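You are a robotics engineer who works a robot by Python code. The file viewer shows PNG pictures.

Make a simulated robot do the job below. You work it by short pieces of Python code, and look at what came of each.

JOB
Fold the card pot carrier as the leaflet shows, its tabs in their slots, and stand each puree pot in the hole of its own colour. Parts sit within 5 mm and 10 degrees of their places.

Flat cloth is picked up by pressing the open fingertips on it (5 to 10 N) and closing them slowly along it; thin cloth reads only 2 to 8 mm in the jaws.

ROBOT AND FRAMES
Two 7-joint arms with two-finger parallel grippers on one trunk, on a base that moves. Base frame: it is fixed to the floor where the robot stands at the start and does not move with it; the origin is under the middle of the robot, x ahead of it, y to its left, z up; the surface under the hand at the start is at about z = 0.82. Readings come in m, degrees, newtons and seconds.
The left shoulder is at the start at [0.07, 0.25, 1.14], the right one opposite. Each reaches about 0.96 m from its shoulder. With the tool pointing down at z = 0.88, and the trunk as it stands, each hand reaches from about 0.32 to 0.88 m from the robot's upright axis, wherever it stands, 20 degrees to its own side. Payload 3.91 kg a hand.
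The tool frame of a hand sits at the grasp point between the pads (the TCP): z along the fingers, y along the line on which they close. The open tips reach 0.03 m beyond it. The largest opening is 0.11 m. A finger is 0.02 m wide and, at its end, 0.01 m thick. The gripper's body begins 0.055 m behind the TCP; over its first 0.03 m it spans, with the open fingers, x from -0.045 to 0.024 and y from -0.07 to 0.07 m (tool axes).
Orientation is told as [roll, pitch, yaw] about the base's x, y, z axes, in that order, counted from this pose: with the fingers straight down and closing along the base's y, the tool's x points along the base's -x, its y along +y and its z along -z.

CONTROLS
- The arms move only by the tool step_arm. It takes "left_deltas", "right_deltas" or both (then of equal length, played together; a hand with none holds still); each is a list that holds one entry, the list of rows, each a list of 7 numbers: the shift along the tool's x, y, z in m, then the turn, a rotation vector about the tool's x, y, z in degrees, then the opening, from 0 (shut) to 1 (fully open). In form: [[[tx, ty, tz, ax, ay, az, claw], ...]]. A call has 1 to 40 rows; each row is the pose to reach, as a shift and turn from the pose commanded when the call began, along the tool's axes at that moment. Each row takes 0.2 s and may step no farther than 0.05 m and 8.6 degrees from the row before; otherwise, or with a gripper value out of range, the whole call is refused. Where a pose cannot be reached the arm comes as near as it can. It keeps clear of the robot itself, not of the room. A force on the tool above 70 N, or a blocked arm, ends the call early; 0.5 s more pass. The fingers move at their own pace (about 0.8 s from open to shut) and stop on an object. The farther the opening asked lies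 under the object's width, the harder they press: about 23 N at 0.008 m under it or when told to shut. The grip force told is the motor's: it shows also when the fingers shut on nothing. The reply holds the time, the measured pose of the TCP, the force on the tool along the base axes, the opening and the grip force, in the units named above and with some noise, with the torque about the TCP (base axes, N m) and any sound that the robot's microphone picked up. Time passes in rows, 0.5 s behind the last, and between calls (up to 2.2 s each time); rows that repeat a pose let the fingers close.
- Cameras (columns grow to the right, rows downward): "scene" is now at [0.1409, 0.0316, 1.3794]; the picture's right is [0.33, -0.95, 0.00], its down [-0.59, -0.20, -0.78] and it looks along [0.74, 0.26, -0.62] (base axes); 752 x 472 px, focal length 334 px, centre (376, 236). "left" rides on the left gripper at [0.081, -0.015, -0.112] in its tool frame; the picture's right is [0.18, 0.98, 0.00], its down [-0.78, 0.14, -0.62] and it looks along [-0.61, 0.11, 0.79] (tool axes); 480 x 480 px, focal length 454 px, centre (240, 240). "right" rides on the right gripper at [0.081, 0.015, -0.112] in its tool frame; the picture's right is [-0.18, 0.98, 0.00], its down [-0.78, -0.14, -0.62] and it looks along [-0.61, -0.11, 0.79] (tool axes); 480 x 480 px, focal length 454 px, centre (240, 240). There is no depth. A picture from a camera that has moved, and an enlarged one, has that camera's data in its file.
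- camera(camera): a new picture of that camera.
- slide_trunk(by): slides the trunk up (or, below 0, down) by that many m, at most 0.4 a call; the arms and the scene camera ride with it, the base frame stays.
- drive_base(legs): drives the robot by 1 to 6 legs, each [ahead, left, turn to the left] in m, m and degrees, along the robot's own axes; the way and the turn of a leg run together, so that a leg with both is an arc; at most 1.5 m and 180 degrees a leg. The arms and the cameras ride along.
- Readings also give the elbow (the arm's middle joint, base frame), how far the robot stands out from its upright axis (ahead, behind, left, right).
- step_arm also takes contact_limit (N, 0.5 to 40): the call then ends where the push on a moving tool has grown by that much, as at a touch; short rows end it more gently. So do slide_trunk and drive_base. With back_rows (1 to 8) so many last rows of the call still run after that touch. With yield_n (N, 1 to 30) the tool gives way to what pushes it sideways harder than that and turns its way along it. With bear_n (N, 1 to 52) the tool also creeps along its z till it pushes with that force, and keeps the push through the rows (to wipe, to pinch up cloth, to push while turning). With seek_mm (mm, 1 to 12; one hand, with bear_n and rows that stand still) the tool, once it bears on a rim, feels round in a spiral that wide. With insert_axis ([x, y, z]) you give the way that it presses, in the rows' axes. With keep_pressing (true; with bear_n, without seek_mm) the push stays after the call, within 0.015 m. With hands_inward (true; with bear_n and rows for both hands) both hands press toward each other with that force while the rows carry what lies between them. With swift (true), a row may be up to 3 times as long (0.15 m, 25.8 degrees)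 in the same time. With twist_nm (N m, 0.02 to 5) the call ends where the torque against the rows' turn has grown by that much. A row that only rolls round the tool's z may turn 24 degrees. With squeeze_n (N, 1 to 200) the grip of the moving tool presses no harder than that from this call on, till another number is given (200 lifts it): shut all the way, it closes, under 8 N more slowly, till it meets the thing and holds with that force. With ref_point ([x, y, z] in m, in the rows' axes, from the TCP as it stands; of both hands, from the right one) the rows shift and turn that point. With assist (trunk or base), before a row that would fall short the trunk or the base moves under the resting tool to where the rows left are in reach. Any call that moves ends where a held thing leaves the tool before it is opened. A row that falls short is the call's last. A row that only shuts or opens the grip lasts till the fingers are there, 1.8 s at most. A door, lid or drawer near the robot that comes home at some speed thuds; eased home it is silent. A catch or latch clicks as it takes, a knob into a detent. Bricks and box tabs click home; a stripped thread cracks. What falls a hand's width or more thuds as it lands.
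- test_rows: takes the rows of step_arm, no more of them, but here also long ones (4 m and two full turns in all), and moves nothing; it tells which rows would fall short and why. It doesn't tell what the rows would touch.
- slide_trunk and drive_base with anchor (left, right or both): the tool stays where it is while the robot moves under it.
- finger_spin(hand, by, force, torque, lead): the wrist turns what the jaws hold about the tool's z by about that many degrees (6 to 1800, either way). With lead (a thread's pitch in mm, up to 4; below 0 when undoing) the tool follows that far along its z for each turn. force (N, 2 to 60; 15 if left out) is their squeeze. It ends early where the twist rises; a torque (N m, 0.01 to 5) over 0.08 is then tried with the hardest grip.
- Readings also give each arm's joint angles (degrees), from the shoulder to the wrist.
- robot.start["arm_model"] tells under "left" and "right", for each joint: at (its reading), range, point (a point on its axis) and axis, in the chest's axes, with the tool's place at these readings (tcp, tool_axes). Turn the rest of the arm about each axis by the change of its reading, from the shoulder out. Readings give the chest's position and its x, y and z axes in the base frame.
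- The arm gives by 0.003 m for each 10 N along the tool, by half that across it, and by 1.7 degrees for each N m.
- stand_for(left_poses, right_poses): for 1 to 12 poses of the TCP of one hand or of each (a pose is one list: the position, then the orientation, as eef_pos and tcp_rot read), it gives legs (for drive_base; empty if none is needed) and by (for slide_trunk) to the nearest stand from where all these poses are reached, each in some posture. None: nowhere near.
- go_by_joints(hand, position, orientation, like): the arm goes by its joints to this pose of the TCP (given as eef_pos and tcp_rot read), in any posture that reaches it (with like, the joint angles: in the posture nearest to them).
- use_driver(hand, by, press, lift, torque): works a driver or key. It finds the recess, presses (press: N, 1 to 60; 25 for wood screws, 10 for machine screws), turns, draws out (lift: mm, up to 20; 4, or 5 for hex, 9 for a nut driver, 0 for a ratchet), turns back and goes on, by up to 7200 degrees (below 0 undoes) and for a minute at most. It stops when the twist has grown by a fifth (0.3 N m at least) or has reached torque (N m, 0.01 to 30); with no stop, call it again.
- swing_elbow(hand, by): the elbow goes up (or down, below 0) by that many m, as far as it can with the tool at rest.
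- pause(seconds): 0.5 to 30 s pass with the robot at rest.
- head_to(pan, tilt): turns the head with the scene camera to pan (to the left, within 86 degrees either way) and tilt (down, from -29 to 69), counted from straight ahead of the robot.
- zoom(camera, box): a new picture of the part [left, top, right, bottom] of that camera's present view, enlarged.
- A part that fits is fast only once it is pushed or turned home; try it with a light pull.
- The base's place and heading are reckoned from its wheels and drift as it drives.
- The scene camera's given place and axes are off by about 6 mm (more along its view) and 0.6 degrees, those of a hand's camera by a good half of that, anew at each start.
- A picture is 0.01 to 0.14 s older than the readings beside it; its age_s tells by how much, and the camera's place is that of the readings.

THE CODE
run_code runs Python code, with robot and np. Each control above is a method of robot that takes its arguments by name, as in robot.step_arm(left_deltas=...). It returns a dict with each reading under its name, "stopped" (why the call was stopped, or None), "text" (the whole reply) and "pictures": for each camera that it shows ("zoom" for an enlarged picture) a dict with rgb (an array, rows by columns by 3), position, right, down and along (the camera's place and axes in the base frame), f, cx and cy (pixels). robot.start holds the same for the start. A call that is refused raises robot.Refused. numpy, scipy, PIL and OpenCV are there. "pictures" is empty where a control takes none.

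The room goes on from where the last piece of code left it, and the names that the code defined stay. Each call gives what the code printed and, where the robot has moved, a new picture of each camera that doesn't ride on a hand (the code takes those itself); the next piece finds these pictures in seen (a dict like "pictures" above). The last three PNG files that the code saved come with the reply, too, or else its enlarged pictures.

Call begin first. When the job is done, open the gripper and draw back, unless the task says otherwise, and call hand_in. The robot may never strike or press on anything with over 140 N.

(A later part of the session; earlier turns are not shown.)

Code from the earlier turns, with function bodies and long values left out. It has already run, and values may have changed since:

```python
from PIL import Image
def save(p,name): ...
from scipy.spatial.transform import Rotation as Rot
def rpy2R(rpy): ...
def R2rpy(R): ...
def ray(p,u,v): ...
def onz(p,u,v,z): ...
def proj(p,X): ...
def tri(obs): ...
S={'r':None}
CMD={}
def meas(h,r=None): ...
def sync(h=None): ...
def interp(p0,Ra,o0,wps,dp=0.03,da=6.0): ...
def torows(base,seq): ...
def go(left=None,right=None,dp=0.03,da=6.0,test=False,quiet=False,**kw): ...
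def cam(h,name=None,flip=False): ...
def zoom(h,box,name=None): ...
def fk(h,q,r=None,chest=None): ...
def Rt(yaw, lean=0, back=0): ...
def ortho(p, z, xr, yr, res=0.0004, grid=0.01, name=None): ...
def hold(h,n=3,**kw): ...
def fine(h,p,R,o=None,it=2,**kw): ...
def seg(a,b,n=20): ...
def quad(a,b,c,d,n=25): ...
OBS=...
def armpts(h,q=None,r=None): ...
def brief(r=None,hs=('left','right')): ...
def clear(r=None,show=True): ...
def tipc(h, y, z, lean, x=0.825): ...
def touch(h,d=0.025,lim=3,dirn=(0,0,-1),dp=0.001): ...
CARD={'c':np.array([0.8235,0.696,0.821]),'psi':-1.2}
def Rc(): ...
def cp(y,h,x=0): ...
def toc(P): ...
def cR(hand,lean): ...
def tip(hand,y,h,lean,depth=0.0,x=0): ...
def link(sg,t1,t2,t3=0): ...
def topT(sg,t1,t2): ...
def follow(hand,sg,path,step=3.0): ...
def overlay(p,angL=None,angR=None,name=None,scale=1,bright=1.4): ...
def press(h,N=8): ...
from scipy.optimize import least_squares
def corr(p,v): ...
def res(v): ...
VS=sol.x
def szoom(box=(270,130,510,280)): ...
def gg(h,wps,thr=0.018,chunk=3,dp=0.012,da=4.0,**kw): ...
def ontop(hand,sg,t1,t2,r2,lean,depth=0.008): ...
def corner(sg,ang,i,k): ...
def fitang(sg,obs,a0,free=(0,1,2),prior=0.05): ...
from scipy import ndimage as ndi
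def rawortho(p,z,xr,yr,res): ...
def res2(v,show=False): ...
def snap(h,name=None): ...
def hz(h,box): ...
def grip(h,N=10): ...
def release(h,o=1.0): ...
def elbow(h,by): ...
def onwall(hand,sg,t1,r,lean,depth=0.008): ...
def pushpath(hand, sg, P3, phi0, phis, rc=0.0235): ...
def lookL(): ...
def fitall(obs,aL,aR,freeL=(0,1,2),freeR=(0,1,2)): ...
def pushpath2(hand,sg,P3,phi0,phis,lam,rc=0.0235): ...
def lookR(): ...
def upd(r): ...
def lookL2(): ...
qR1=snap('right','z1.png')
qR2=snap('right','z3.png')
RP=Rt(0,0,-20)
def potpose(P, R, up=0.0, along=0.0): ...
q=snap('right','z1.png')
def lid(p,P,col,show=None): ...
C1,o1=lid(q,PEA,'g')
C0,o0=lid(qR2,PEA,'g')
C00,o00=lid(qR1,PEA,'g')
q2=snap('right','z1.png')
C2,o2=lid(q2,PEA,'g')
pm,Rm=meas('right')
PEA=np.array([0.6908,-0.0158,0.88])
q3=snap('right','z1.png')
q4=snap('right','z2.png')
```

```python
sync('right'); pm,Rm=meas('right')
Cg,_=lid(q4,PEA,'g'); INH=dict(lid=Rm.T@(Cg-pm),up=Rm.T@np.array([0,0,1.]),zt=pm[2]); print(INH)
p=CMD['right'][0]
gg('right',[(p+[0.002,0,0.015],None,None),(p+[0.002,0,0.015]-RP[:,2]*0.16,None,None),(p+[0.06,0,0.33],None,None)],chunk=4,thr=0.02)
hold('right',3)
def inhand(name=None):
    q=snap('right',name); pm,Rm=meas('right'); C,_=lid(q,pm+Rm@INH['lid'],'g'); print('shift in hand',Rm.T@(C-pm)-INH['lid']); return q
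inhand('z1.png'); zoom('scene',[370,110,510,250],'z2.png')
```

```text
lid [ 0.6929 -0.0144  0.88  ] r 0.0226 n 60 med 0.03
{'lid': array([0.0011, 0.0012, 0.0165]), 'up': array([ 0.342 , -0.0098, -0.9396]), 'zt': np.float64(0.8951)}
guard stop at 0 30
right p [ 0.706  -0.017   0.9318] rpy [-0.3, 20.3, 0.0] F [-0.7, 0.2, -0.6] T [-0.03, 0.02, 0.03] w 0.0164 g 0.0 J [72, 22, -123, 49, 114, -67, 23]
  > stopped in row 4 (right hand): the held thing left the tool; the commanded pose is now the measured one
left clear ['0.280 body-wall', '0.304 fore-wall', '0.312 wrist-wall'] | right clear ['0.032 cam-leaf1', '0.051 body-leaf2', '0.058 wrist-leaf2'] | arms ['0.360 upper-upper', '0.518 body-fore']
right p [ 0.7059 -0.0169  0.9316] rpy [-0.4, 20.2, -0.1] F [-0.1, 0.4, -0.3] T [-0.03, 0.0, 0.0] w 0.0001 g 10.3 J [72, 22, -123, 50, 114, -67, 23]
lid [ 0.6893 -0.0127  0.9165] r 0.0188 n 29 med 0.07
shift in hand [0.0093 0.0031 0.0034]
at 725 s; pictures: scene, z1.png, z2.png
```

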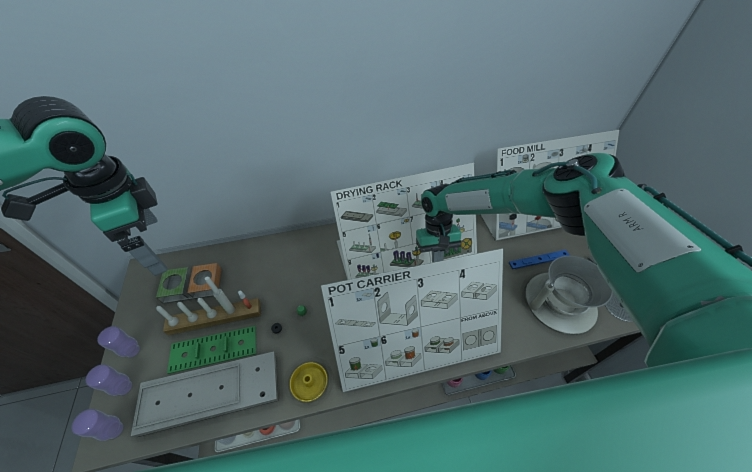

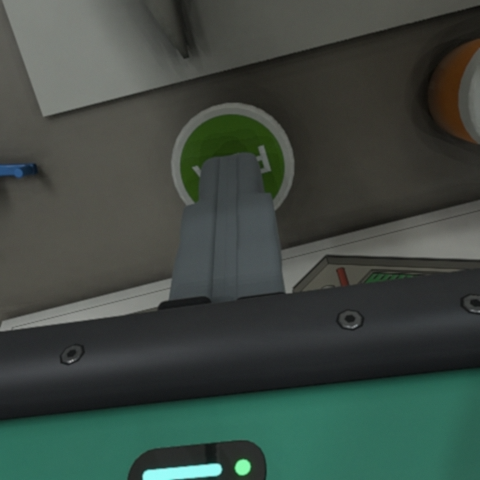

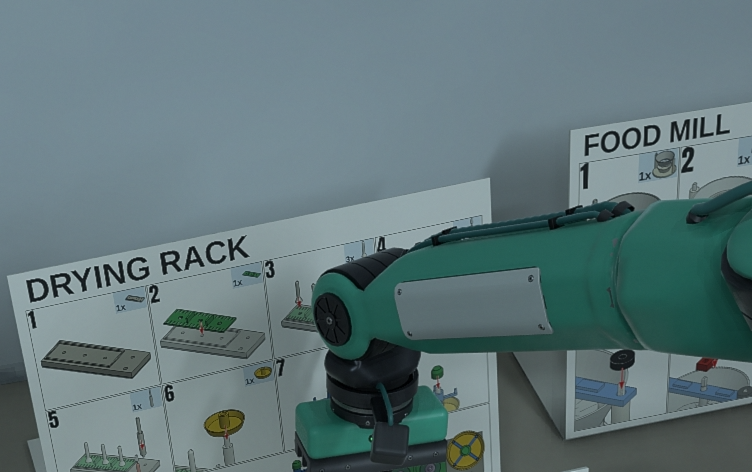

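```python
go(right=[(None,None,0.7,4)],quiet=True); sync('right')
q5=snap('right','z1.png'); C5,o5=lid(q5,PEA,'g')
go(right=[(None,None,0.03,4)],quiet=True); sync('right')
tgt=np.array([C5[0]-0.008,C5[1]-0.0015,0.895])-0.03*RP[:,2]
fine('right',tgt,RP)
touch('right',d=0.035,lim=2.5,dp=0.0008); pm,Rm=meas('right'); print('lowest corner',pm+Rm@[-0.01,0,0.03]); clear()
sync('right'); go(right=[(CMD['right'][0]+[0.004,0,0.02],None,None)],dp=0.005)
```

```text
lid [ 0.6937 -0.0178  0.88  ] r 0.0224 n 60 med 0.19
right p [ 0.697  -0.0185  0.925 ] rpy [-0.1, 19.5, 0.0] F [0.2, -1.1, -0.8] T [0.01, 0.02, 0.01] w 0.0055 g 0.1 J [71, 23, -123, 52, 112, -65, 24]
right p [ 0.6964 -0.0203  0.9134] rpy [0.2, 19.5, 0.2] F [-0.3, -0.4, 0.3] T [0.0, -0.03, -0.03] w 0.012 g 0.0 J [70, 22, -122, 50, 112, -65, 23]
  > stopped in row 17 (right hand): the force on the tool changed by as much as was asked; the commanded pose now lies on the row's line, as far along as the tool got
lowest corner [ 0.6958 -0.0202  0.8818]
left clear ['0.281 body-wall', '0.306 fore-wall', '0.314 wrist-wall'] | right clear ['0.027 cam-leaf1', '0.045 fore-leaf1', '0.055 body-leaf2'] | arms ['0.360 upper-upper', '0.525 body-fore']
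right p [ 0.7009 -0.0187  0.9344] rpy [0.0, 19.6, -0.1] F [0.1, 1.2, -0.3] T [0.02, 0.01, 0.02] w 0.0026 g 0.1 J [72, 24, -122, 52, 111, -66, 24]
at 737 s; pictures: scene, z1.png
```

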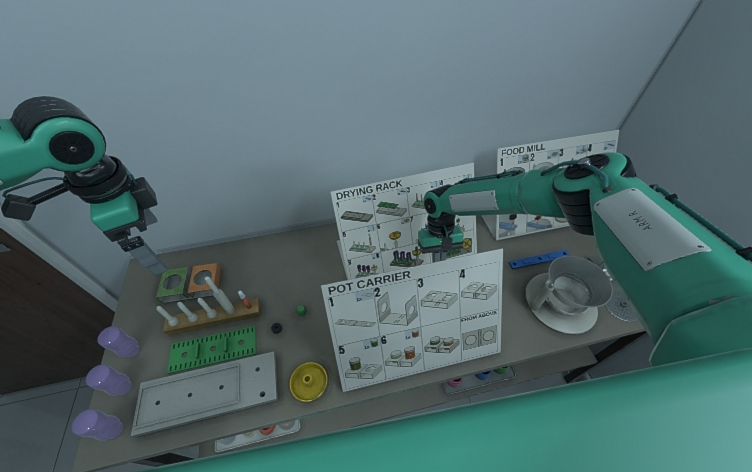

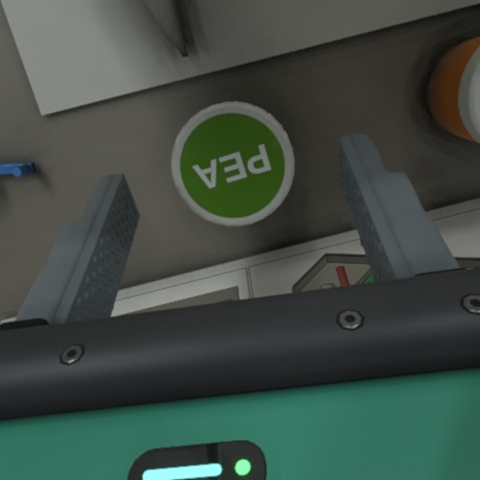

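```python
go(right=[(None,None,0.72,4)],quiet=True); sync('right')
q5=snap('right'); C5,o5=lid(q5,PEA,'g')
PEA=np.array([C5[0]-0.001,C5[1]-0.001,0.88])
P_=potpose(PEA,RP,up=-0.002)
gg('right',[(P_+[0.006,0,0.03],RP,None),(P_,RP,None)],chunk=3,dp=0.008,thr=0.02,contact_limit=5); fine('right',P_,RP)
r=upd(robot.pause(seconds=1.5)); F0=np.array(r['right_contact_force']); print('free',F0)
go(right=[(None,None,0.0,1),(None,None,0.0,4)],squeeze_n=20)
r=upd(robot.pause(seconds=1.0)); print('closed',r['right_contact_force'],r['right_width'],r['right_grip_force'])
q4=snap('right','z1.png'); Cg,_=lid(q4,PEA,'g')
sync('right'); pm,Rm=meas('right'); INH=dict(lid=Rm.T@(Cg-pm),up=Rm.T@np.array([0,0,1.]),zt=pm[2]); print(INH)
for i in range(3):
    r=go(right=[(CMD['right'][0]+[0,0,0.002],None,None),(None,None,None,4)]); inhand('z2.png')
    if r['stopped']: break
```

```text
lid [ 0.6948 -0.0163  0.88  ] r 0.0225 n 60 med 0.05
right p [ 0.7007 -0.0164  0.8928] rpy [-0.2, 20.1, -0.1] F [0.6, -1.2, 0.0] T [-0.02, 0.01, 0.01] w 0.0799 g 0.0 J [66, 19, -120, 42, 111, -66, 20]
left clear ['0.281 body-wall', '0.306 fore-wall', '0.314 wrist-wall'] | right clear ['0.031 fore-leaf1', '0.039 body-leaf2', '0.042 cam-leaf1'] | arms ['0.360 upper-upper', '0.522 body-fore']
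right p [ 0.7032 -0.0172  0.8937] rpy [-0.2, 20.1, 0.0] F [0.0, 0.3, 0.8] T [0.03, -0.01, -0.03] w 0.0799 g 0.2 J [66, 19, -119, 42, 111, -67, 20]
free [ 0.1 -0.7 -0.1]
right p [ 0.7032 -0.0172  0.8933] rpy [-0.2, 20.1, -0.2] F [-0.4, -0.7, -0.1] T [0.01, -0.01, 0.0] w 0.0506 g 18.1 J [66, 19, -119, 42, 111, -67, 20]
closed [-1.3, 0.3, 0.8] 0.0506 18.6
lid [ 0.6955 -0.015   0.88  ] r 0.0225 n 60 med 0.17
{'lid': array([0.0027, 0.0022, 0.0151]), 'up': array([ 0.3437, -0.0033, -0.9391]), 'zt': np.float64(0.8933)}
right p [ 0.7032 -0.0159  0.8948] rpy [-0.2, 20.1, -0.2] F [-1.0, -0.8, -0.7] T [0.0, -0.01, -0.01] w 0.0506 g 17.7 J [66, 19, -119, 42, 111, -67, 20]
lid [ 0.6953 -0.0136  0.8815] r 0.0227 n 60 med 0.08
shift in hand [0.0002 0.0001 0.0001]
right p [ 0.7025 -0.0155  0.8976] rpy [-0.2, 20.1, -0.2] F [-0.1, 0.3, -1.4] T [-0.01, 0.02, -0.05] w 0.0506 g 18.2 J [67, 19, -121, 43, 113, -66, 20]
lid [ 0.6954 -0.0136  0.8843] r 0.0225 n 60 med 0.03
shift in hand [-0.0006 -0.0003 -0.0002]
right p [ 0.7036 -0.0158  0.8994] rpy [-0.2, 20.1, -0.2] F [-0.2, -0.7, -2.2] T [0.02, -0.03, 0.0] w 0.0506 g 18.7 J [67, 19, -121, 44, 112, -66, 21]
lid [ 0.695  -0.0142  0.8861] r 0.0225 n 60 med 0.00
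shift in hand [ 0.0008 -0.0006  0.0003]
at 751 s; pictures: scene, z1.png, z2.png
```

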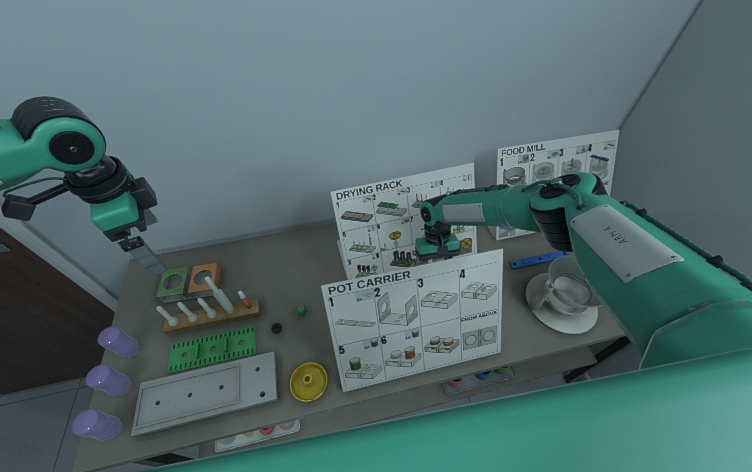

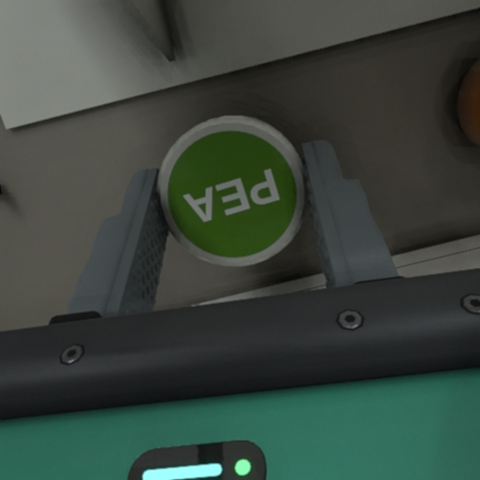

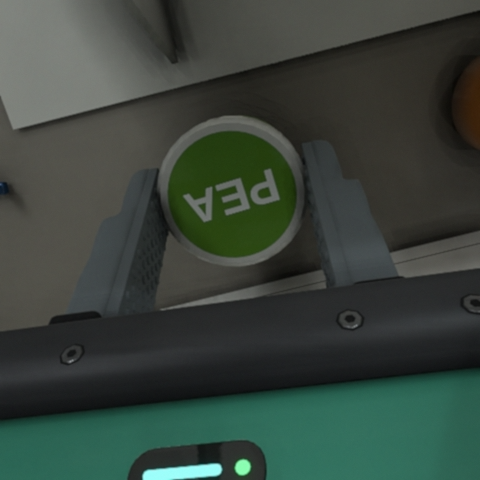

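```python
def lidpix(q):
    pm,Rm=meas('right'); p=dict(q); cam0=np.array(p['position']); 
    return None
def inhand(name=None):
    # measured in the camera's own frame, so free of pose noise
    q=snap('right',name); q0=dict(q4); q0['rgb']=q['rgb']
    import io,contextlib
    with contextlib.redirect_stdout(io.StringIO()): C,o=lid(q0,Cg,'g')
    print('lid px',np.round(o[1:],1),'shift mm',np.round((C-Cg)*1000,2)); return q
inhand()
r=upd(robot.pause(seconds=6)); print(r['right_contact_force'],r['right_width'],r['right_grip_force']); inhand()
go(right=[(None,None,0.0,3)],squeeze_n=200); inhand()
p=CMD['right'][0].copy()
go(right=[(p+[0,0,0.010],None,None),(p,None,None),(p+[0,0,0.010],None,None),(p,None,None),(None,None,None,3)]); inhand('z1.png')
```

```text
lid px [231.7 197. ] shift mm [0.01 0.   0.  ]
[-0.8, 0.4, -1.3] 0.0506 18.1
lid px [231.7 197. ] shift mm [-0.01  0.01  0.  ]
right p [ 0.7034 -0.0156  0.8996] rpy [0.2, 20.0, 0.0] F [-0.2, -0.1, -0.6] T [-0.02, -0.02, 0.0] w 0.0506 g 23.0 J [67, 20, -121, 44, 113, -66, 20]
lid px [231.7 197.1] shift mm [0.02 0.01 0.  ]
right p [ 0.7035 -0.0165  0.9007] rpy [0.2, 20.0, 0.0] F [0.6, 0.2, -0.9] T [0.0, -0.01, 0.0] w 0.0506 g 22.9 J [67, 20, -120, 44, 112, -66, 20]
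lid px [231.7 197.1] shift mm [0.01 0.   0.  ]
at 760 s; pictures: scene, z1.png
```

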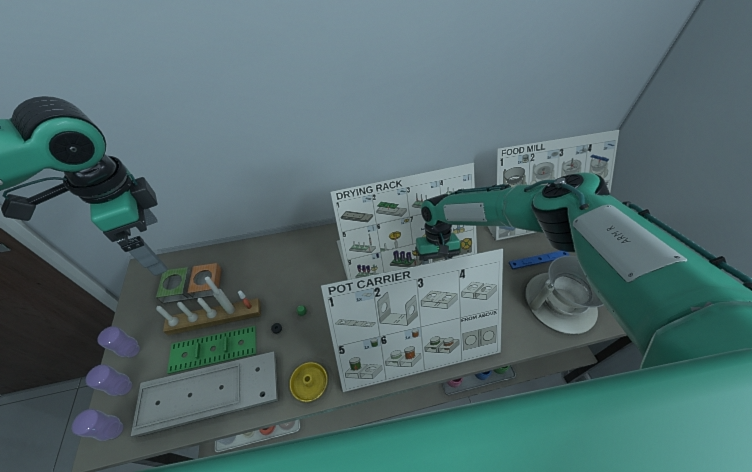

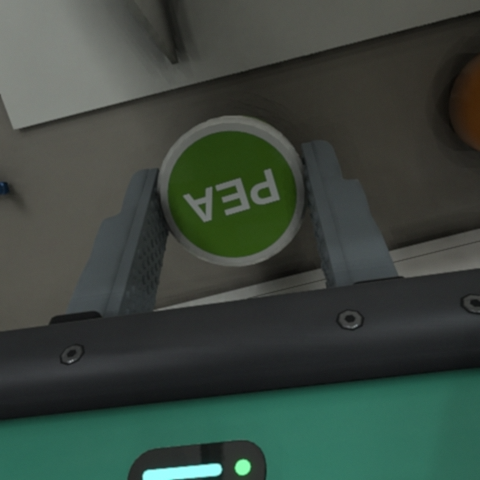

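```python
def carry_drive(dy,dx=0.0,step=0.1,thr=0.012):
    n=int(np.ceil(abs(dy)/step))
    for i in range(n):
        r=upd(robot.drive_base(legs=[[dx/n,dy/n,0]],contact_limit=8)); sync(); m=clear()
        print('   at',r['robot x, y, heading'],r['right_eef_pos'],r['right_width'],r['stopped'])
        if r['stopped'] or m<thr: return False
    return True
sync('right'); p=CMD['right'][0].copy()
gg('right',[([0.713,p[1],INH['zt']+0.082],RP,None)],chunk=5,dp=0.006,thr=0.015); inhand('z1.png')
# what the model says for the whole way
r0=S['r']
for dy in (0.1,0.2,0.27,0.33,0.4):
    rr=dict(r0); rr['chest position']=np.array(r0['chest position'])+[0,dy,0]; clear(rr)
```

```text
right p [ 0.7111 -0.0143  0.9741] rpy [-0.3, 20.1, -0.2] F [0.6, 1.5, -1.1] T [0.04, 0.0, -0.01] w 0.0506 g 22.9 J [76, 25, -122, 56, 111, -69, 27]
left clear ['0.281 body-wall', '0.306 fore-wall', '0.314 wrist-wall'] | right clear ['0.038 cam-leaf1', '0.068 body-leaf2', '0.075 wrist-leaf2'] | arms ['0.360 upper-upper', '0.512 body-fore']
lid px [231.7 197. ] shift mm [ 0.01 -0.    0.  ]
left clear ['0.276 body-wall', '0.300 fore-wall', '0.308 wrist-wall'] | right clear ['0.044 cam-leaf1', '0.059 body-leaf2', '0.066 wrist-leaf2'] | arms ['0.360 upper-upper', '0.512 body-fore']
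left clear ['0.270 body-wall', '0.295 fore-wall', '0.303 wrist-wall'] | right clear ['0.049 body-leaf2', '0.050 cam-leaf1', '0.056 wrist-leaf2'] | arms ['0.360 upper-upper', '0.512 body-fore']
left clear ['0.266 body-wall', '0.291 fore-wall', '0.299 wrist-wall'] | right clear ['0.050 body-leaf2', '0.051 wrist-leaf2', '0.054 fore-leaf2'] | arms ['0.360 upper-upper', '0.512 body-fore']
left clear ['0.263 body-wall', '0.288 fore-wall', '0.295 wrist-wall'] | right clear ['0.051 body-leaf2', '0.063 cam-leaf1', '0.072 fore-leaf2'] | arms ['0.360 upper-upper', '0.512 body-fore']
left clear ['0.259 body-wall', '0.284 fore-wall', '0.292 wrist-wall'] | right clear ['0.088 body-leaf2', '0.103 body-tallpeg', '0.108 cam-leaf1'] | arms ['0.360 upper-upper', '0.512 body-fore']
at 763 s; pictures: scene, z1.png
```

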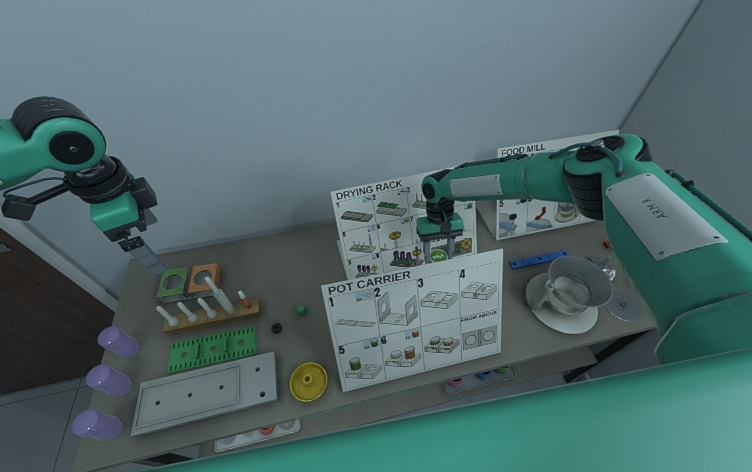

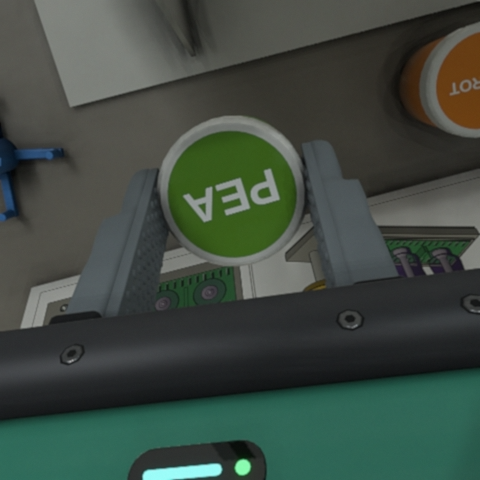

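```python
ok=carry_drive(0.40,step=0.14); inhand('z1.png')
upd(robot.head_to(pan=0,tilt=48)); print(S['r']['chest position'])
```

```text
left clear ['0.277 body-wall', '0.302 fore-wall', '0.309 wrist-wall'] | right clear ['0.047 cam-leaf1', '0.055 body-leaf2', '0.062 wrist-leaf2'] | arms ['0.360 upper-upper', '0.511 body-fore']
   at [0.0835, 0.3791, 0.6] [0.711, 0.1207, 0.975] 0.0506 None
left clear ['0.271 body-wall', '0.296 fore-wall', '0.303 wrist-wall'] | right clear ['0.051 body-leaf2', '0.052 wrist-leaf2', '0.054 cam-leaf1'] | arms ['0.360 upper-upper', '0.511 body-fore']
   at [0.0815, 0.5112, 0.4] [0.7098, 0.2528, 0.9749] 0.0506 None
left clear ['0.266 body-wall', '0.291 fore-wall', '0.298 wrist-wall'] | right clear ['0.092 body-leaf2', '0.100 body-tallpeg', '0.108 cam-leaf1'] | arms ['0.360 upper-upper', '0.511 body-fore']
   at [0.0807, 0.6422, 0.6] [0.7063, 0.3872, 0.9741] 0.0506 None
lid px [231.7 197.1] shift mm [0.02 0.02 0.  ]
[0.0854, 0.6434, 1.4846]
at 774 s; pictures: scene, z1.png
```

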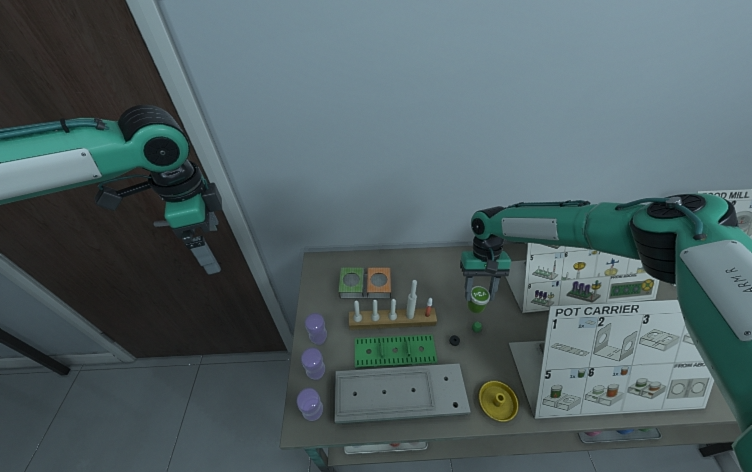

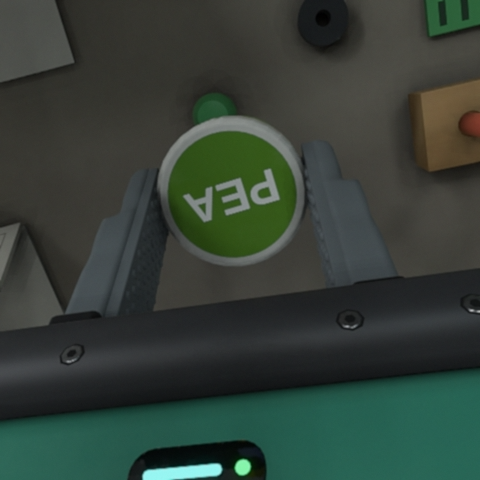

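```python
def Rz(a): return Rot.from_euler('z',a,degrees=True).as_matrix()
def potat(x,y,lift,yaw):
    R=Rz(yaw)@RP; off=R@(INH['lid']*[1,0,1]); return np.array([x-off[0],y-off[1],INH['zt']+lift]),R
r=upd(robot.slide_trunk(by=-0.10,anchor='right')); sync(); brief(); clear()
p,R=potat(0.75,0.44,0.08,-45); p2,R2=potat(0.80,0.47,0.08,-90)
go(right=[(p,R,None),(p2,R2,None)],test=True)
gg('right',[(p,R,None),(p2,R2,None)],chunk=5,dp=0.008,da=4,thr=0.02); print(S['r']['right_elbow'],S['r']['chest position']); inhand('z1.png')
```

```text
left p [0.6124 0.955  1.1793] rpy [0.0, -0.1, -70.0] F [0.7, 0.2, -0.4] T [0.02, -0.01, -0.02] w 0.1102 g 0.1 J [100, 59, -104, 112, 92, -82, -18]
right p [0.7075 0.3873 0.9754] rpy [-0.3, 20.3, 0.3] F [0.3, 0.4, -0.4] T [0.03, -0.01, -0.01] w 0.0506 g 22.8 J [86, 30, -121, 69, 112, -74, 32]
left clear ['0.266 body-wall', '0.291 fore-wall', '0.298 wrist-wall'] | right clear ['0.090 body-leaf2', '0.102 body-tallpeg', '0.103 fore-leaf1'] | arms ['0.360 upper-upper', '0.486 body-body']
every row is in reach
right p [0.8018 0.4632 0.9721] rpy [0.1, 19.8, -89.9] F [-0.7, 0.3, -0.2] T [-0.02, -0.02, -0.04] w 0.0506 g 22.2 J [84, 26, -119, 61, 123, -50, 110]
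left clear ['0.266 body-wall', '0.290 fore-wall', '0.298 wrist-wall'] | right clear ['0.106 body-tallpeg', '0.110 fore-leaf1', '0.112 body-wall'] | arms ['0.360 upper-upper', '0.442 body-cam']
[0.5167, 0.2381, 1.3387] [0.0857, 0.6446, 1.3869]
lid px [231.7 197.1] shift mm [ 0.03 -0.    0.  ]
at 783 s; pictures: scene, z1.png
```

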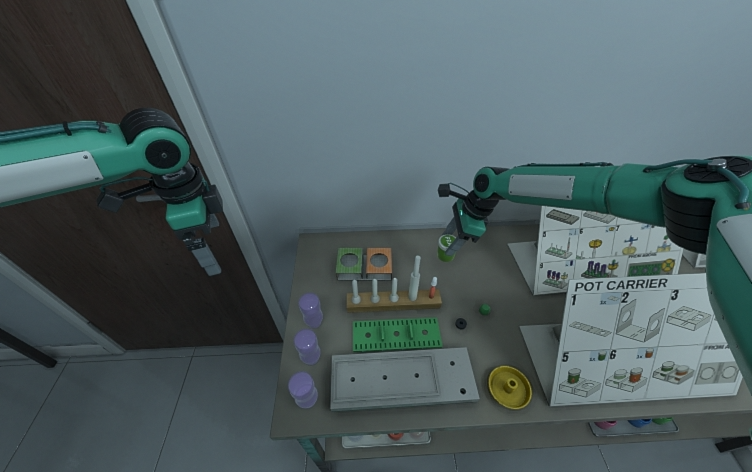

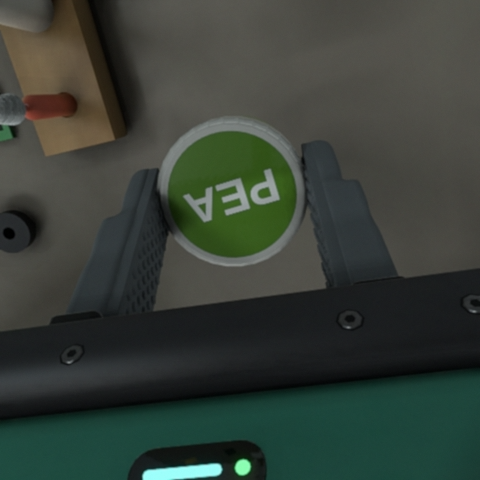

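```python
r=upd(robot.drive_base(legs=[[0.003,0.06,-0.6]],contact_limit=10)); sync(); print(r['robot x, y, heading']); clear()
r=upd(robot.slide_trunk(by=-0.125,anchor='right')); sync(); clear(); print(r['chest position'])
upd(robot.head_to(pan=0,tilt=48))
p,R=potat(0.821,0.655,0.065,-90)
gg('right',[(p,R,None)],chunk=6,dp=0.008,thr=0.02); fine('right',p,R)
go(left=[([0.76,0.92,1.02],Rt(-90,-10),None),([0.823,0.90,0.93],Rt(-90,-25),None),(None,None,None,2)]); clear()
qh=inhand('z1.png'); ql=snap('left'); overlay(ql,(90,90,90),(90,90,90),'z2.png',scale=2)
ps=szoom((320,160,440,270)); overlay(ps,(90,90,90),(90,90,90),'z3.png')
```

```text
[0.0853, 0.7002, -0.2]
left clear ['0.258 body-wall', '0.282 fore-wall', '0.290 wrist-wall'] | right clear ['0.061 body-tallpeg', '0.096 wrist-tallpeg', '0.100 body-pegs'] | arms ['0.360 upper-upper', '0.443 body-cam']
left clear ['0.215 body-purple', '0.244 wrist-purple', '0.258 body-wall'] | right clear ['0.062 body-tallpeg', '0.096 fore-leaf1', '0.097 wrist-tallpeg'] | arms ['0.360 upper-upper', '0.424 wrist-cam']
[0.0863, 0.7034, 1.2626]
right p [0.8184 0.6489 0.9565] rpy [0.1, 19.9, -90.3] F [0.1, 0.3, -1.0] T [0.03, 0.0, 0.0] w 0.0506 g 22.5 J [93, 15, -117, 61, 124, -56, 124]
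left clear ['0.215 body-purple', '0.244 wrist-purple', '0.258 body-wall'] | right clear ['0.057 body-tallpeg', '0.084 body-wall', '0.089 body-pegs'] | arms ['0.306 body-cam', '0.317 wrist-cam']
right p [0.8188 0.6477 0.9592] rpy [-0.1, 20.3, -89.9] F [0.2, 0.3, -1.1] T [-0.04, 0.0, -0.01] w 0.0506 g 22.7 J [93, 15, -117, 60, 124, -56, 123]
left p [0.8229 0.8987 0.9315] rpy [0.0, -25.2, -89.8] F [1.0, 0.7, 0.3] T [-0.02, -0.02, 0.04] w 0.1102 g 0.1 J [78, 32, -92, 61, 108, -66, -67]
left clear ['0.063 body-wall', '0.080 fore-wall', '0.088 wrist-wall'] | right clear ['0.058 body-tallpeg', '0.083 body-wall', '0.092 body-pegs'] | arms ['0.194 body-cam', '0.195 wrist-cam']
lid px [231.7 197.1] shift mm [ 0.02 -0.    0.  ]
at 797 s; pictures: scene, z1.png, z2.png, z3.png
```

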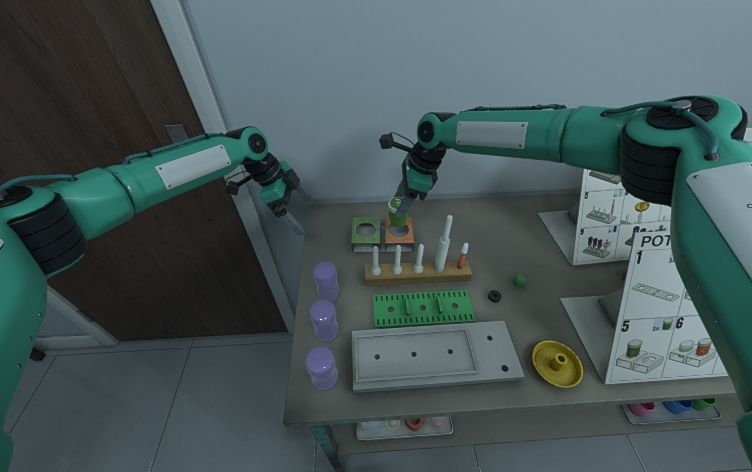

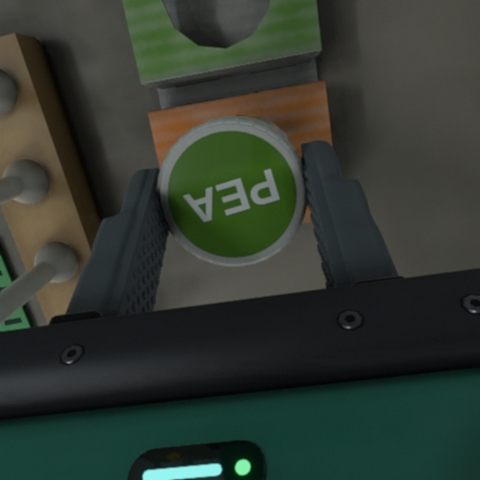

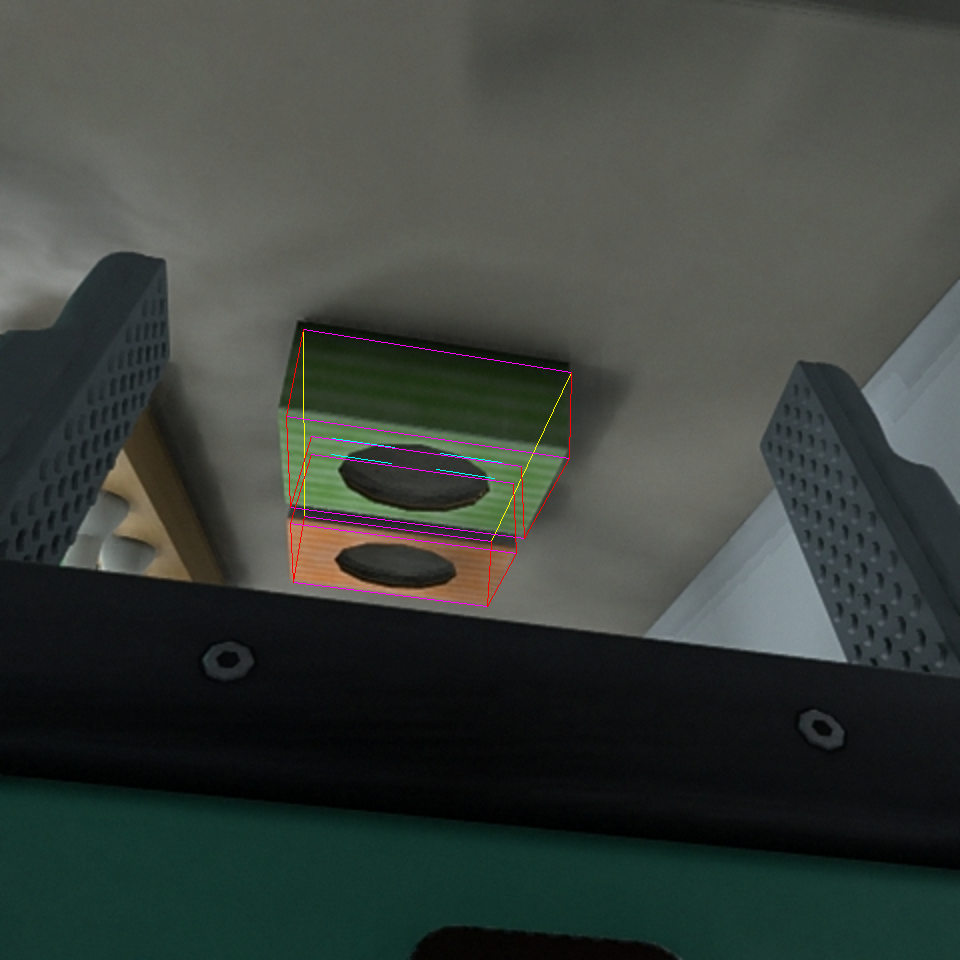

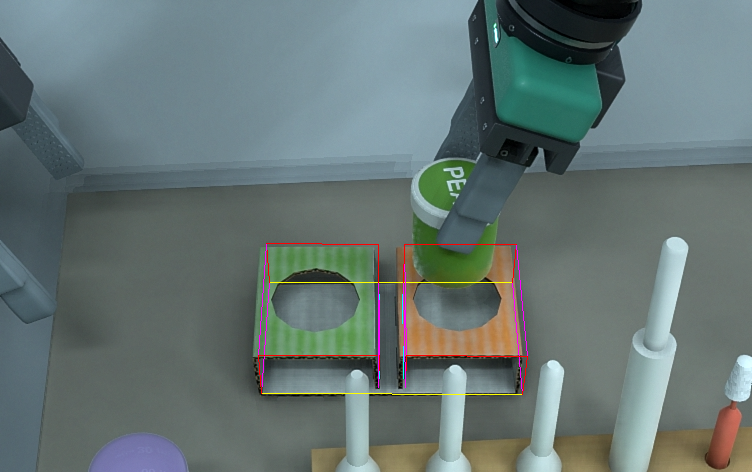

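```python
CARD['c']=np.array([0.8205,0.6885,0.8225])
go(left=[([0.8205,0.865,0.895],Rt(-90,-42),None)],quiet=True)
p,R=potat(0.8205,0.7315,0.062,-90); gg('right',[(p,R,None)],chunk=6,dp=0.008,thr=0.02)
p,R=potat(0.8205,0.7315,0.046,-90); fine('right',p,R,dp=0.005); clear()
def side(P,name1='z1.png',name2='z2.png'):
    ql=snap('left'); u,v=proj(ql,P); a=hz('left',[u-75,v-65,u+75,v+85]); Image.fromarray(np.clip(a['rgb']*1.5,0,255).astype('uint8')).save(name1)
    qs=corr(robot.camera(camera='scene')['pictures']['scene'],VS); u,v=proj(qs,P); b=szoom((u-30,v-26,u+30,v+16)); Image.fromarray(np.clip(b['rgb']*1.5,0,255).astype('uint8')).save(name2)
    return a,b
HG=cp(0.043,0.035)
sa,sb=side(HG); inhand('z3.png')
```

```text
right p [0.8209 0.7254 0.956 ] rpy [-0.1, 20.3, -90.0] F [1.5, -0.3, -0.8] T [-0.03, 0.06, 0.02] w 0.0506 g 22.4 J [90, 6, -115, 53, 123, -56, 126]
left clear ['0.064 body-wall', '0.080 fore-wall', '0.088 wrist-wall'] | right clear ['0.076 body-wall', '0.093 body-pegs', '0.097 fore-wall'] | arms ['0.137 wrist-cam', '0.139 body-cam']
right p [0.8225 0.7231 0.9405] rpy [-0.1, 19.7, -90.0] F [0.3, 0.5, -0.6] T [0.01, -0.02, 0.01] w 0.0506 g 22.8 J [88, 5, -115, 51, 122, -56, 126]
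left clear ['0.066 body-wall', '0.081 fore-wall', '0.087 cam-table'] | right clear ['0.077 body-wall', '0.079 body-pegs', '0.097 fore-tallpeg'] | arms ['0.127 body-cam', '0.128 wrist-cam']
lid px [231.7 197.1] shift mm [ 0.03 -0.    0.  ]
at 806 s; pictures: scene, z1.png, z2.png, z3.png
```

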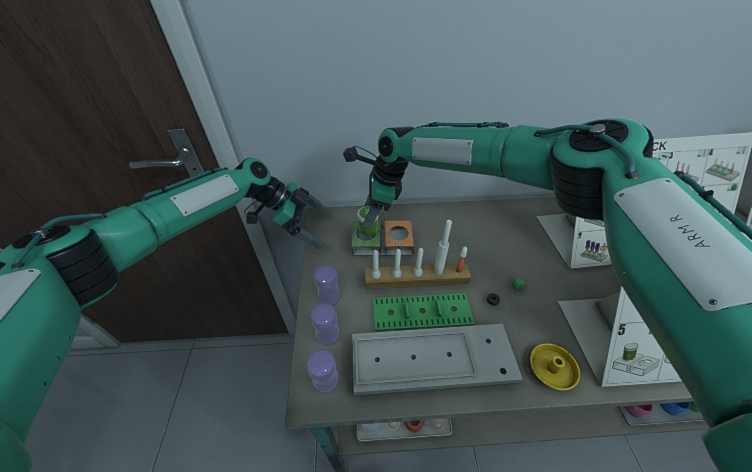

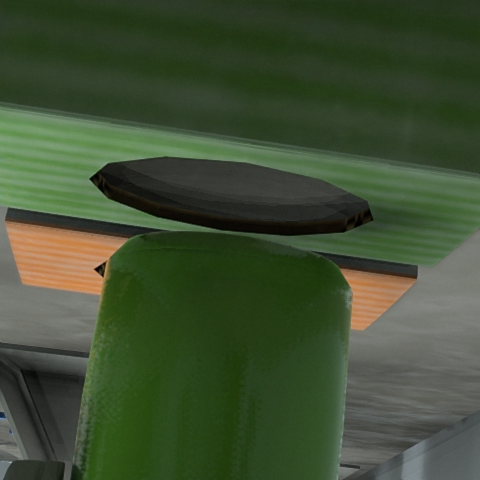

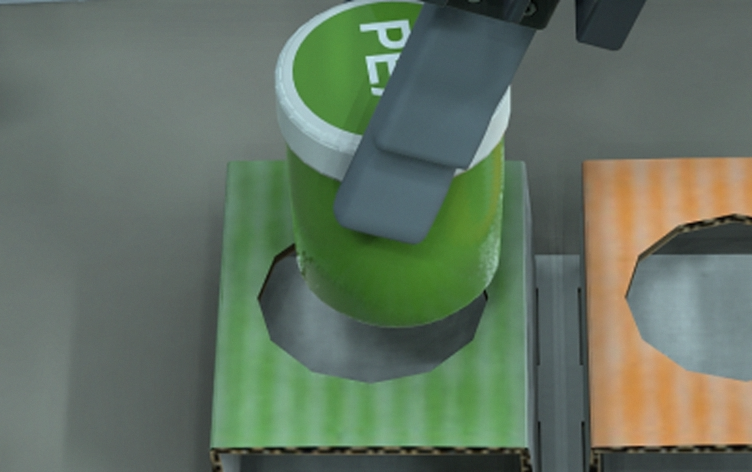

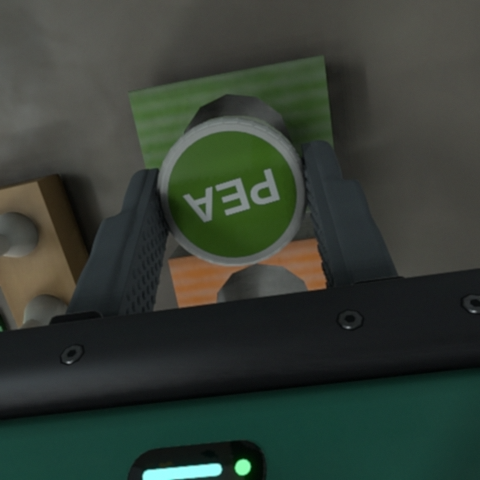

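```python
def vxy(obs):
    A=[];b=[]
    for p,u,v in obs:
        o,d=ray(p,u,v); n=np.array([-d[1],d[0]]); n/=np.linalg.norm(n); A.append(n); b.append(n@o[:2])
    return np.linalg.solve(np.array(A),np.array(b))
h_=vxy([(sa,231.5,198),(sb,373.5,299)]); b_=vxy([(sa,229,283),(sb,398.5,255)]); t_=vxy([(sa,208,466),(sb,393,80)])
print(h_,b_,t_,'offset mm',(b_-h_)*1000,(t_-h_)*1000)
d=h_-b_
go(right=[(CMD['right'][0]+[d[0],d[1],-0.003],None,None),(None,None,None,3)],dp=0.003)
sa,sb=side(HG)
```

```text
[0.8187 0.7321] [0.8207 0.7261] [0.8212 0.7262] offset mm [ 2.0253 -6.0095] [ 2.4952 -5.8708]
right p [0.8202 0.7298 0.9365] rpy [-0.1, 19.7, -90.0] F [-0.2, -1.8, -0.5] T [0.02, 0.0, 0.01] w 0.0506 g 22.9 J [88, 5, -115, 51, 122, -56, 126]
at 807 s; pictures: scene, z1.png, z2.png
```

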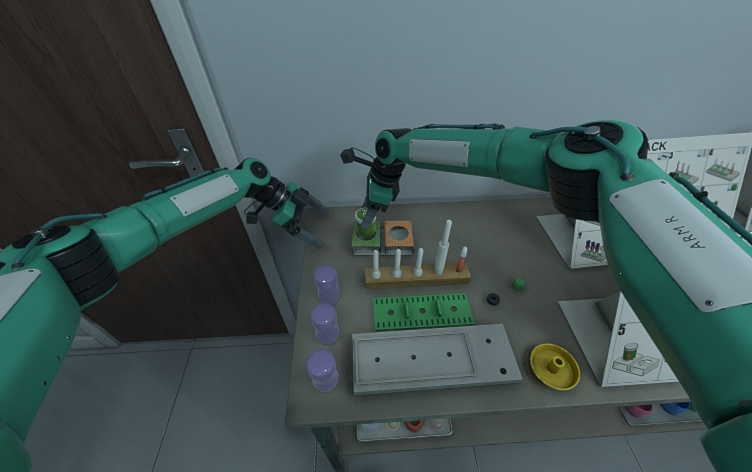

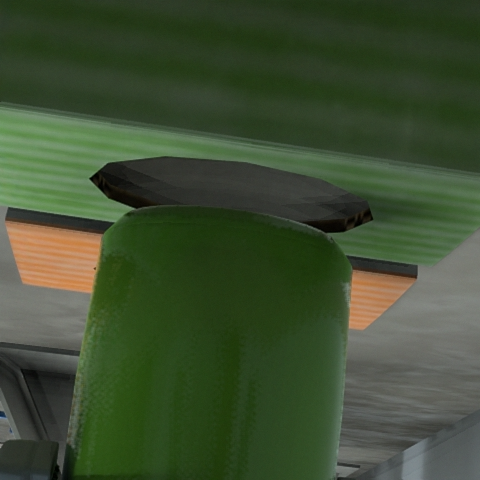

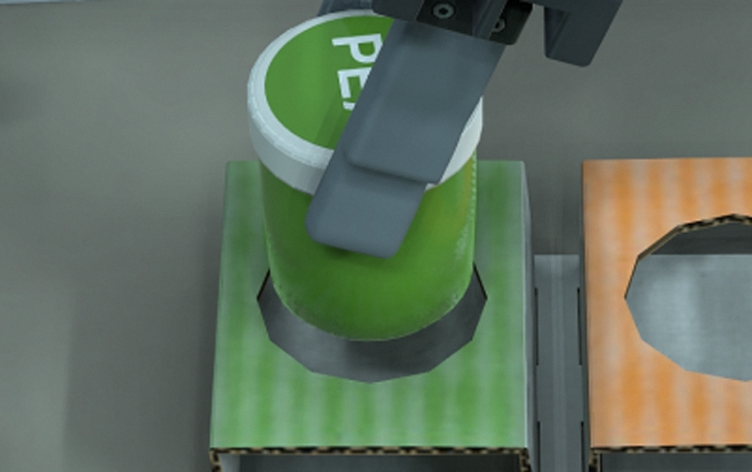

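```python
go(right=[(CMD['right'][0]+[-0.0005,0,0],None,None),(CMD['right'][0]+[-0.0005,0,-0.022],None,None),(None,None,None,2)],dp=0.0015,contact_limit=3)
sa,sb=side(HG,'z1.png','z3.png')
if not S['r']['stopped']:
    go(right=[(CMD['right'][0]+[0,0,-0.023],None,None)],dp=0.001,contact_limit=3); hold('right',4)
    sa,sb=side(HG)
```

```text
right p [0.8178 0.7304 0.9136] rpy [-0.1, 19.7, -90.0] F [-0.1, 0.4, -0.7] T [-0.03, -0.02, 0.02] w 0.0506 g 22.0 J [85, 4, -115, 49, 121, -55, 125]
right p [0.8206 0.7298 0.8958] rpy [-0.1, 19.7, -90.0] F [-0.1, -0.1, 0.5] T [0.0, 0.0, 0.03] w 0.0506 g 22.7 J [83, 4, -115, 47, 120, -55, 124]
  > stopped in row 21 (right hand): the force on the tool changed by as much as was asked; the commanded pose now lies on the row's line, as far along as the tool got
right p [0.8206 0.7298 0.8958] rpy [-0.1, 19.7, -90.0] F [-0.1, -0.1, 1.6] T [0.02, -0.03, -0.02] w 0.0506 g 22.1 J [83, 4, -115, 47, 120, -55, 124]
at 816 s; pictures: scene, z3.png, z1.png, z2.png
```

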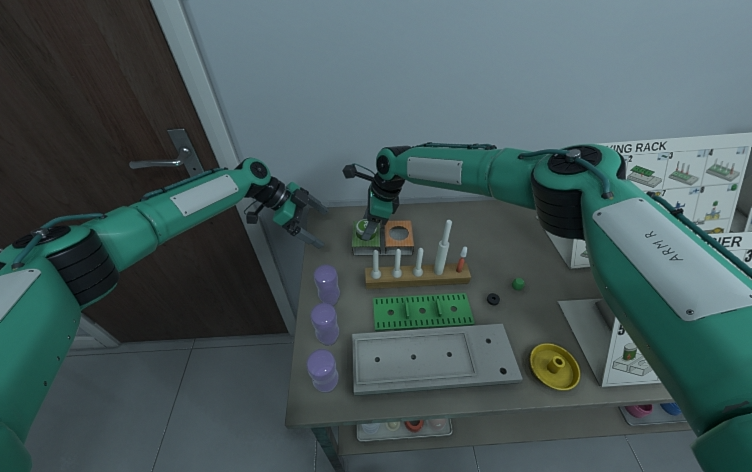

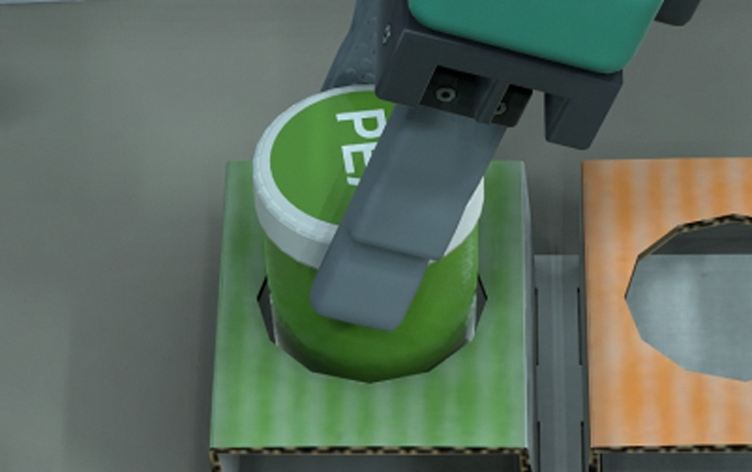

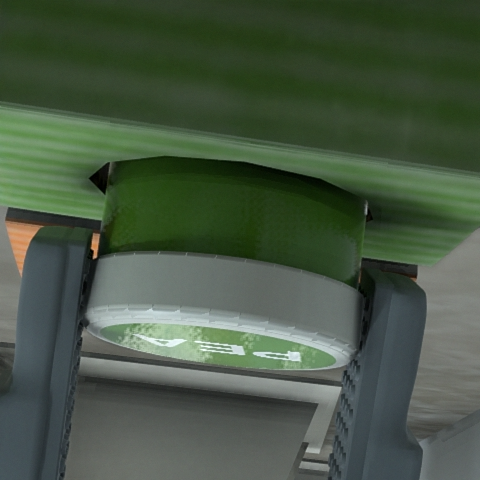

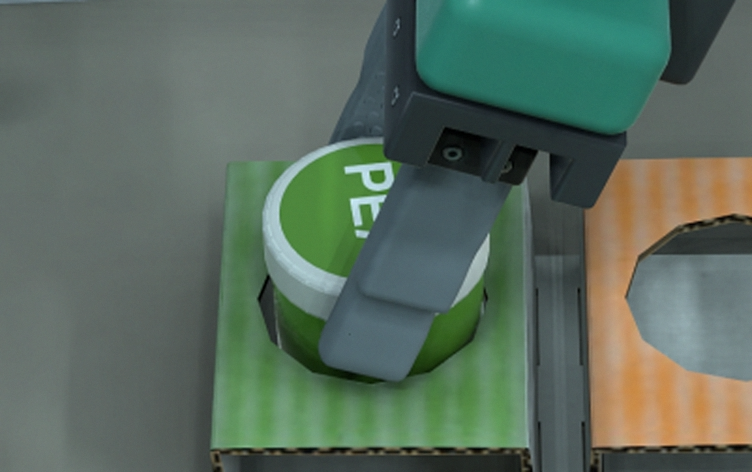

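```python
go(right=[(None,None,0.72,1),(None,None,0.72,4)]); sync('right')
p=CMD['right'][0].copy(); R=CMD['right'][1]
go(right=[(p+[0,-0.006,0.03],None,None),(p+[-0.01,-0.06,0.13],None,None)],dp=0.008); clear()
sa,sb=side(HG)
go(left=[([0.78,0.93,1.02],Rt(-90,-10),None),([0.62,1.0,1.06],Rt(-70,0),None)],right=[([0.78,0.55,1.12],None,None),([0.76,0.52,1.15],RP,0.72)]); clear()
r=upd(robot.slide_trunk(by=0.21)); sync(); clear(); print(r['chest position'])
r=upd(robot.drive_base(legs=[[0.0,-0.34,0]])); sync(); print(r['robot x, y, heading']); brief(); clear()
```

```text
right p [0.8201 0.7298 0.8955] rpy [-0.1, 19.8, -90.0] F [0.1, 0.4, -1.2] T [-0.01, 0.01, 0.0] w 0.0795 g 0.0 J [83, 4, -115, 47, 120, -55, 124]
right p [0.8095 0.6685 1.0266] rpy [-0.1, 19.8, -90.1] F [-0.8, -0.2, -0.9] T [0.02, -0.01, -0.01] w 0.0795 g 0.1 J [97, 16, -113, 64, 121, -60, 129]
left clear ['0.066 body-wall', '0.081 fore-wall', '0.088 cam-table'] | right clear ['0.089 body-tallpeg', '0.092 body-wall', '0.112 fore-wall'] | arms ['0.222 wrist-cam', '0.226 body-cam']
left p [0.6186 1.0014 1.0607] rpy [0.2, -0.5, -69.9] F [0.3, -0.2, -0.4] T [0.01, 0.02, 0.04] w 0.1102 g 0.0 J [99, 58, -104, 112, 92, -82, -17]
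right p [0.7594 0.5181 1.1512] rpy [-0.2, 19.9, 0.0] F [0.0, 0.2, -0.5] T [-0.02, -0.02, 0.0] w 0.0795 g 0.1 J [103, 24, -105, 65, 117, -102, 39]
left clear ['0.216 body-purple', '0.245 wrist-purple', '0.259 body-wall'] | right clear ['0.105 fore-wall', '0.113 wrist-wall', '0.146 body-wall'] | arms ['0.360 upper-upper', '0.377 fore-body']
left clear ['0.258 body-wall', '0.283 fore-wall', '0.291 wrist-wall'] | right clear ['0.104 fore-wall', '0.112 wrist-wall', '0.145 body-wall'] | arms ['0.360 upper-upper', '0.378 fore-body']
[0.0881, 0.7044, 1.4755]
[0.0854, 0.3737, -0.1]
left p [0.6206 0.6739 1.2715] rpy [0.4, -0.4, -70.1] F [-0.6, 0.5, 0.5] T [0.01, -0.02, 0.01] w 0.1102 g 0.1 J [100, 58, -104, 112, 92, -82, -17]
right p [0.7589 0.1915 1.3589] rpy [-0.1, 20.0, -0.2] F [0.5, 0.2, 0.6] T [0.03, 0.04, 0.0] w 0.0795 g 0.0 J [104, 24, -106, 65, 118, -102, 39]
left clear ['0.276 body-wall', '0.301 fore-wall', '0.308 wrist-wall'] | right clear ['0.123 fore-wall', '0.131 wrist-wall', '0.163 body-wall'] | arms ['0.360 upper-upper', '0.378 fore-body']
at 832 s; pictures: scene, z1.png, z2.png
```

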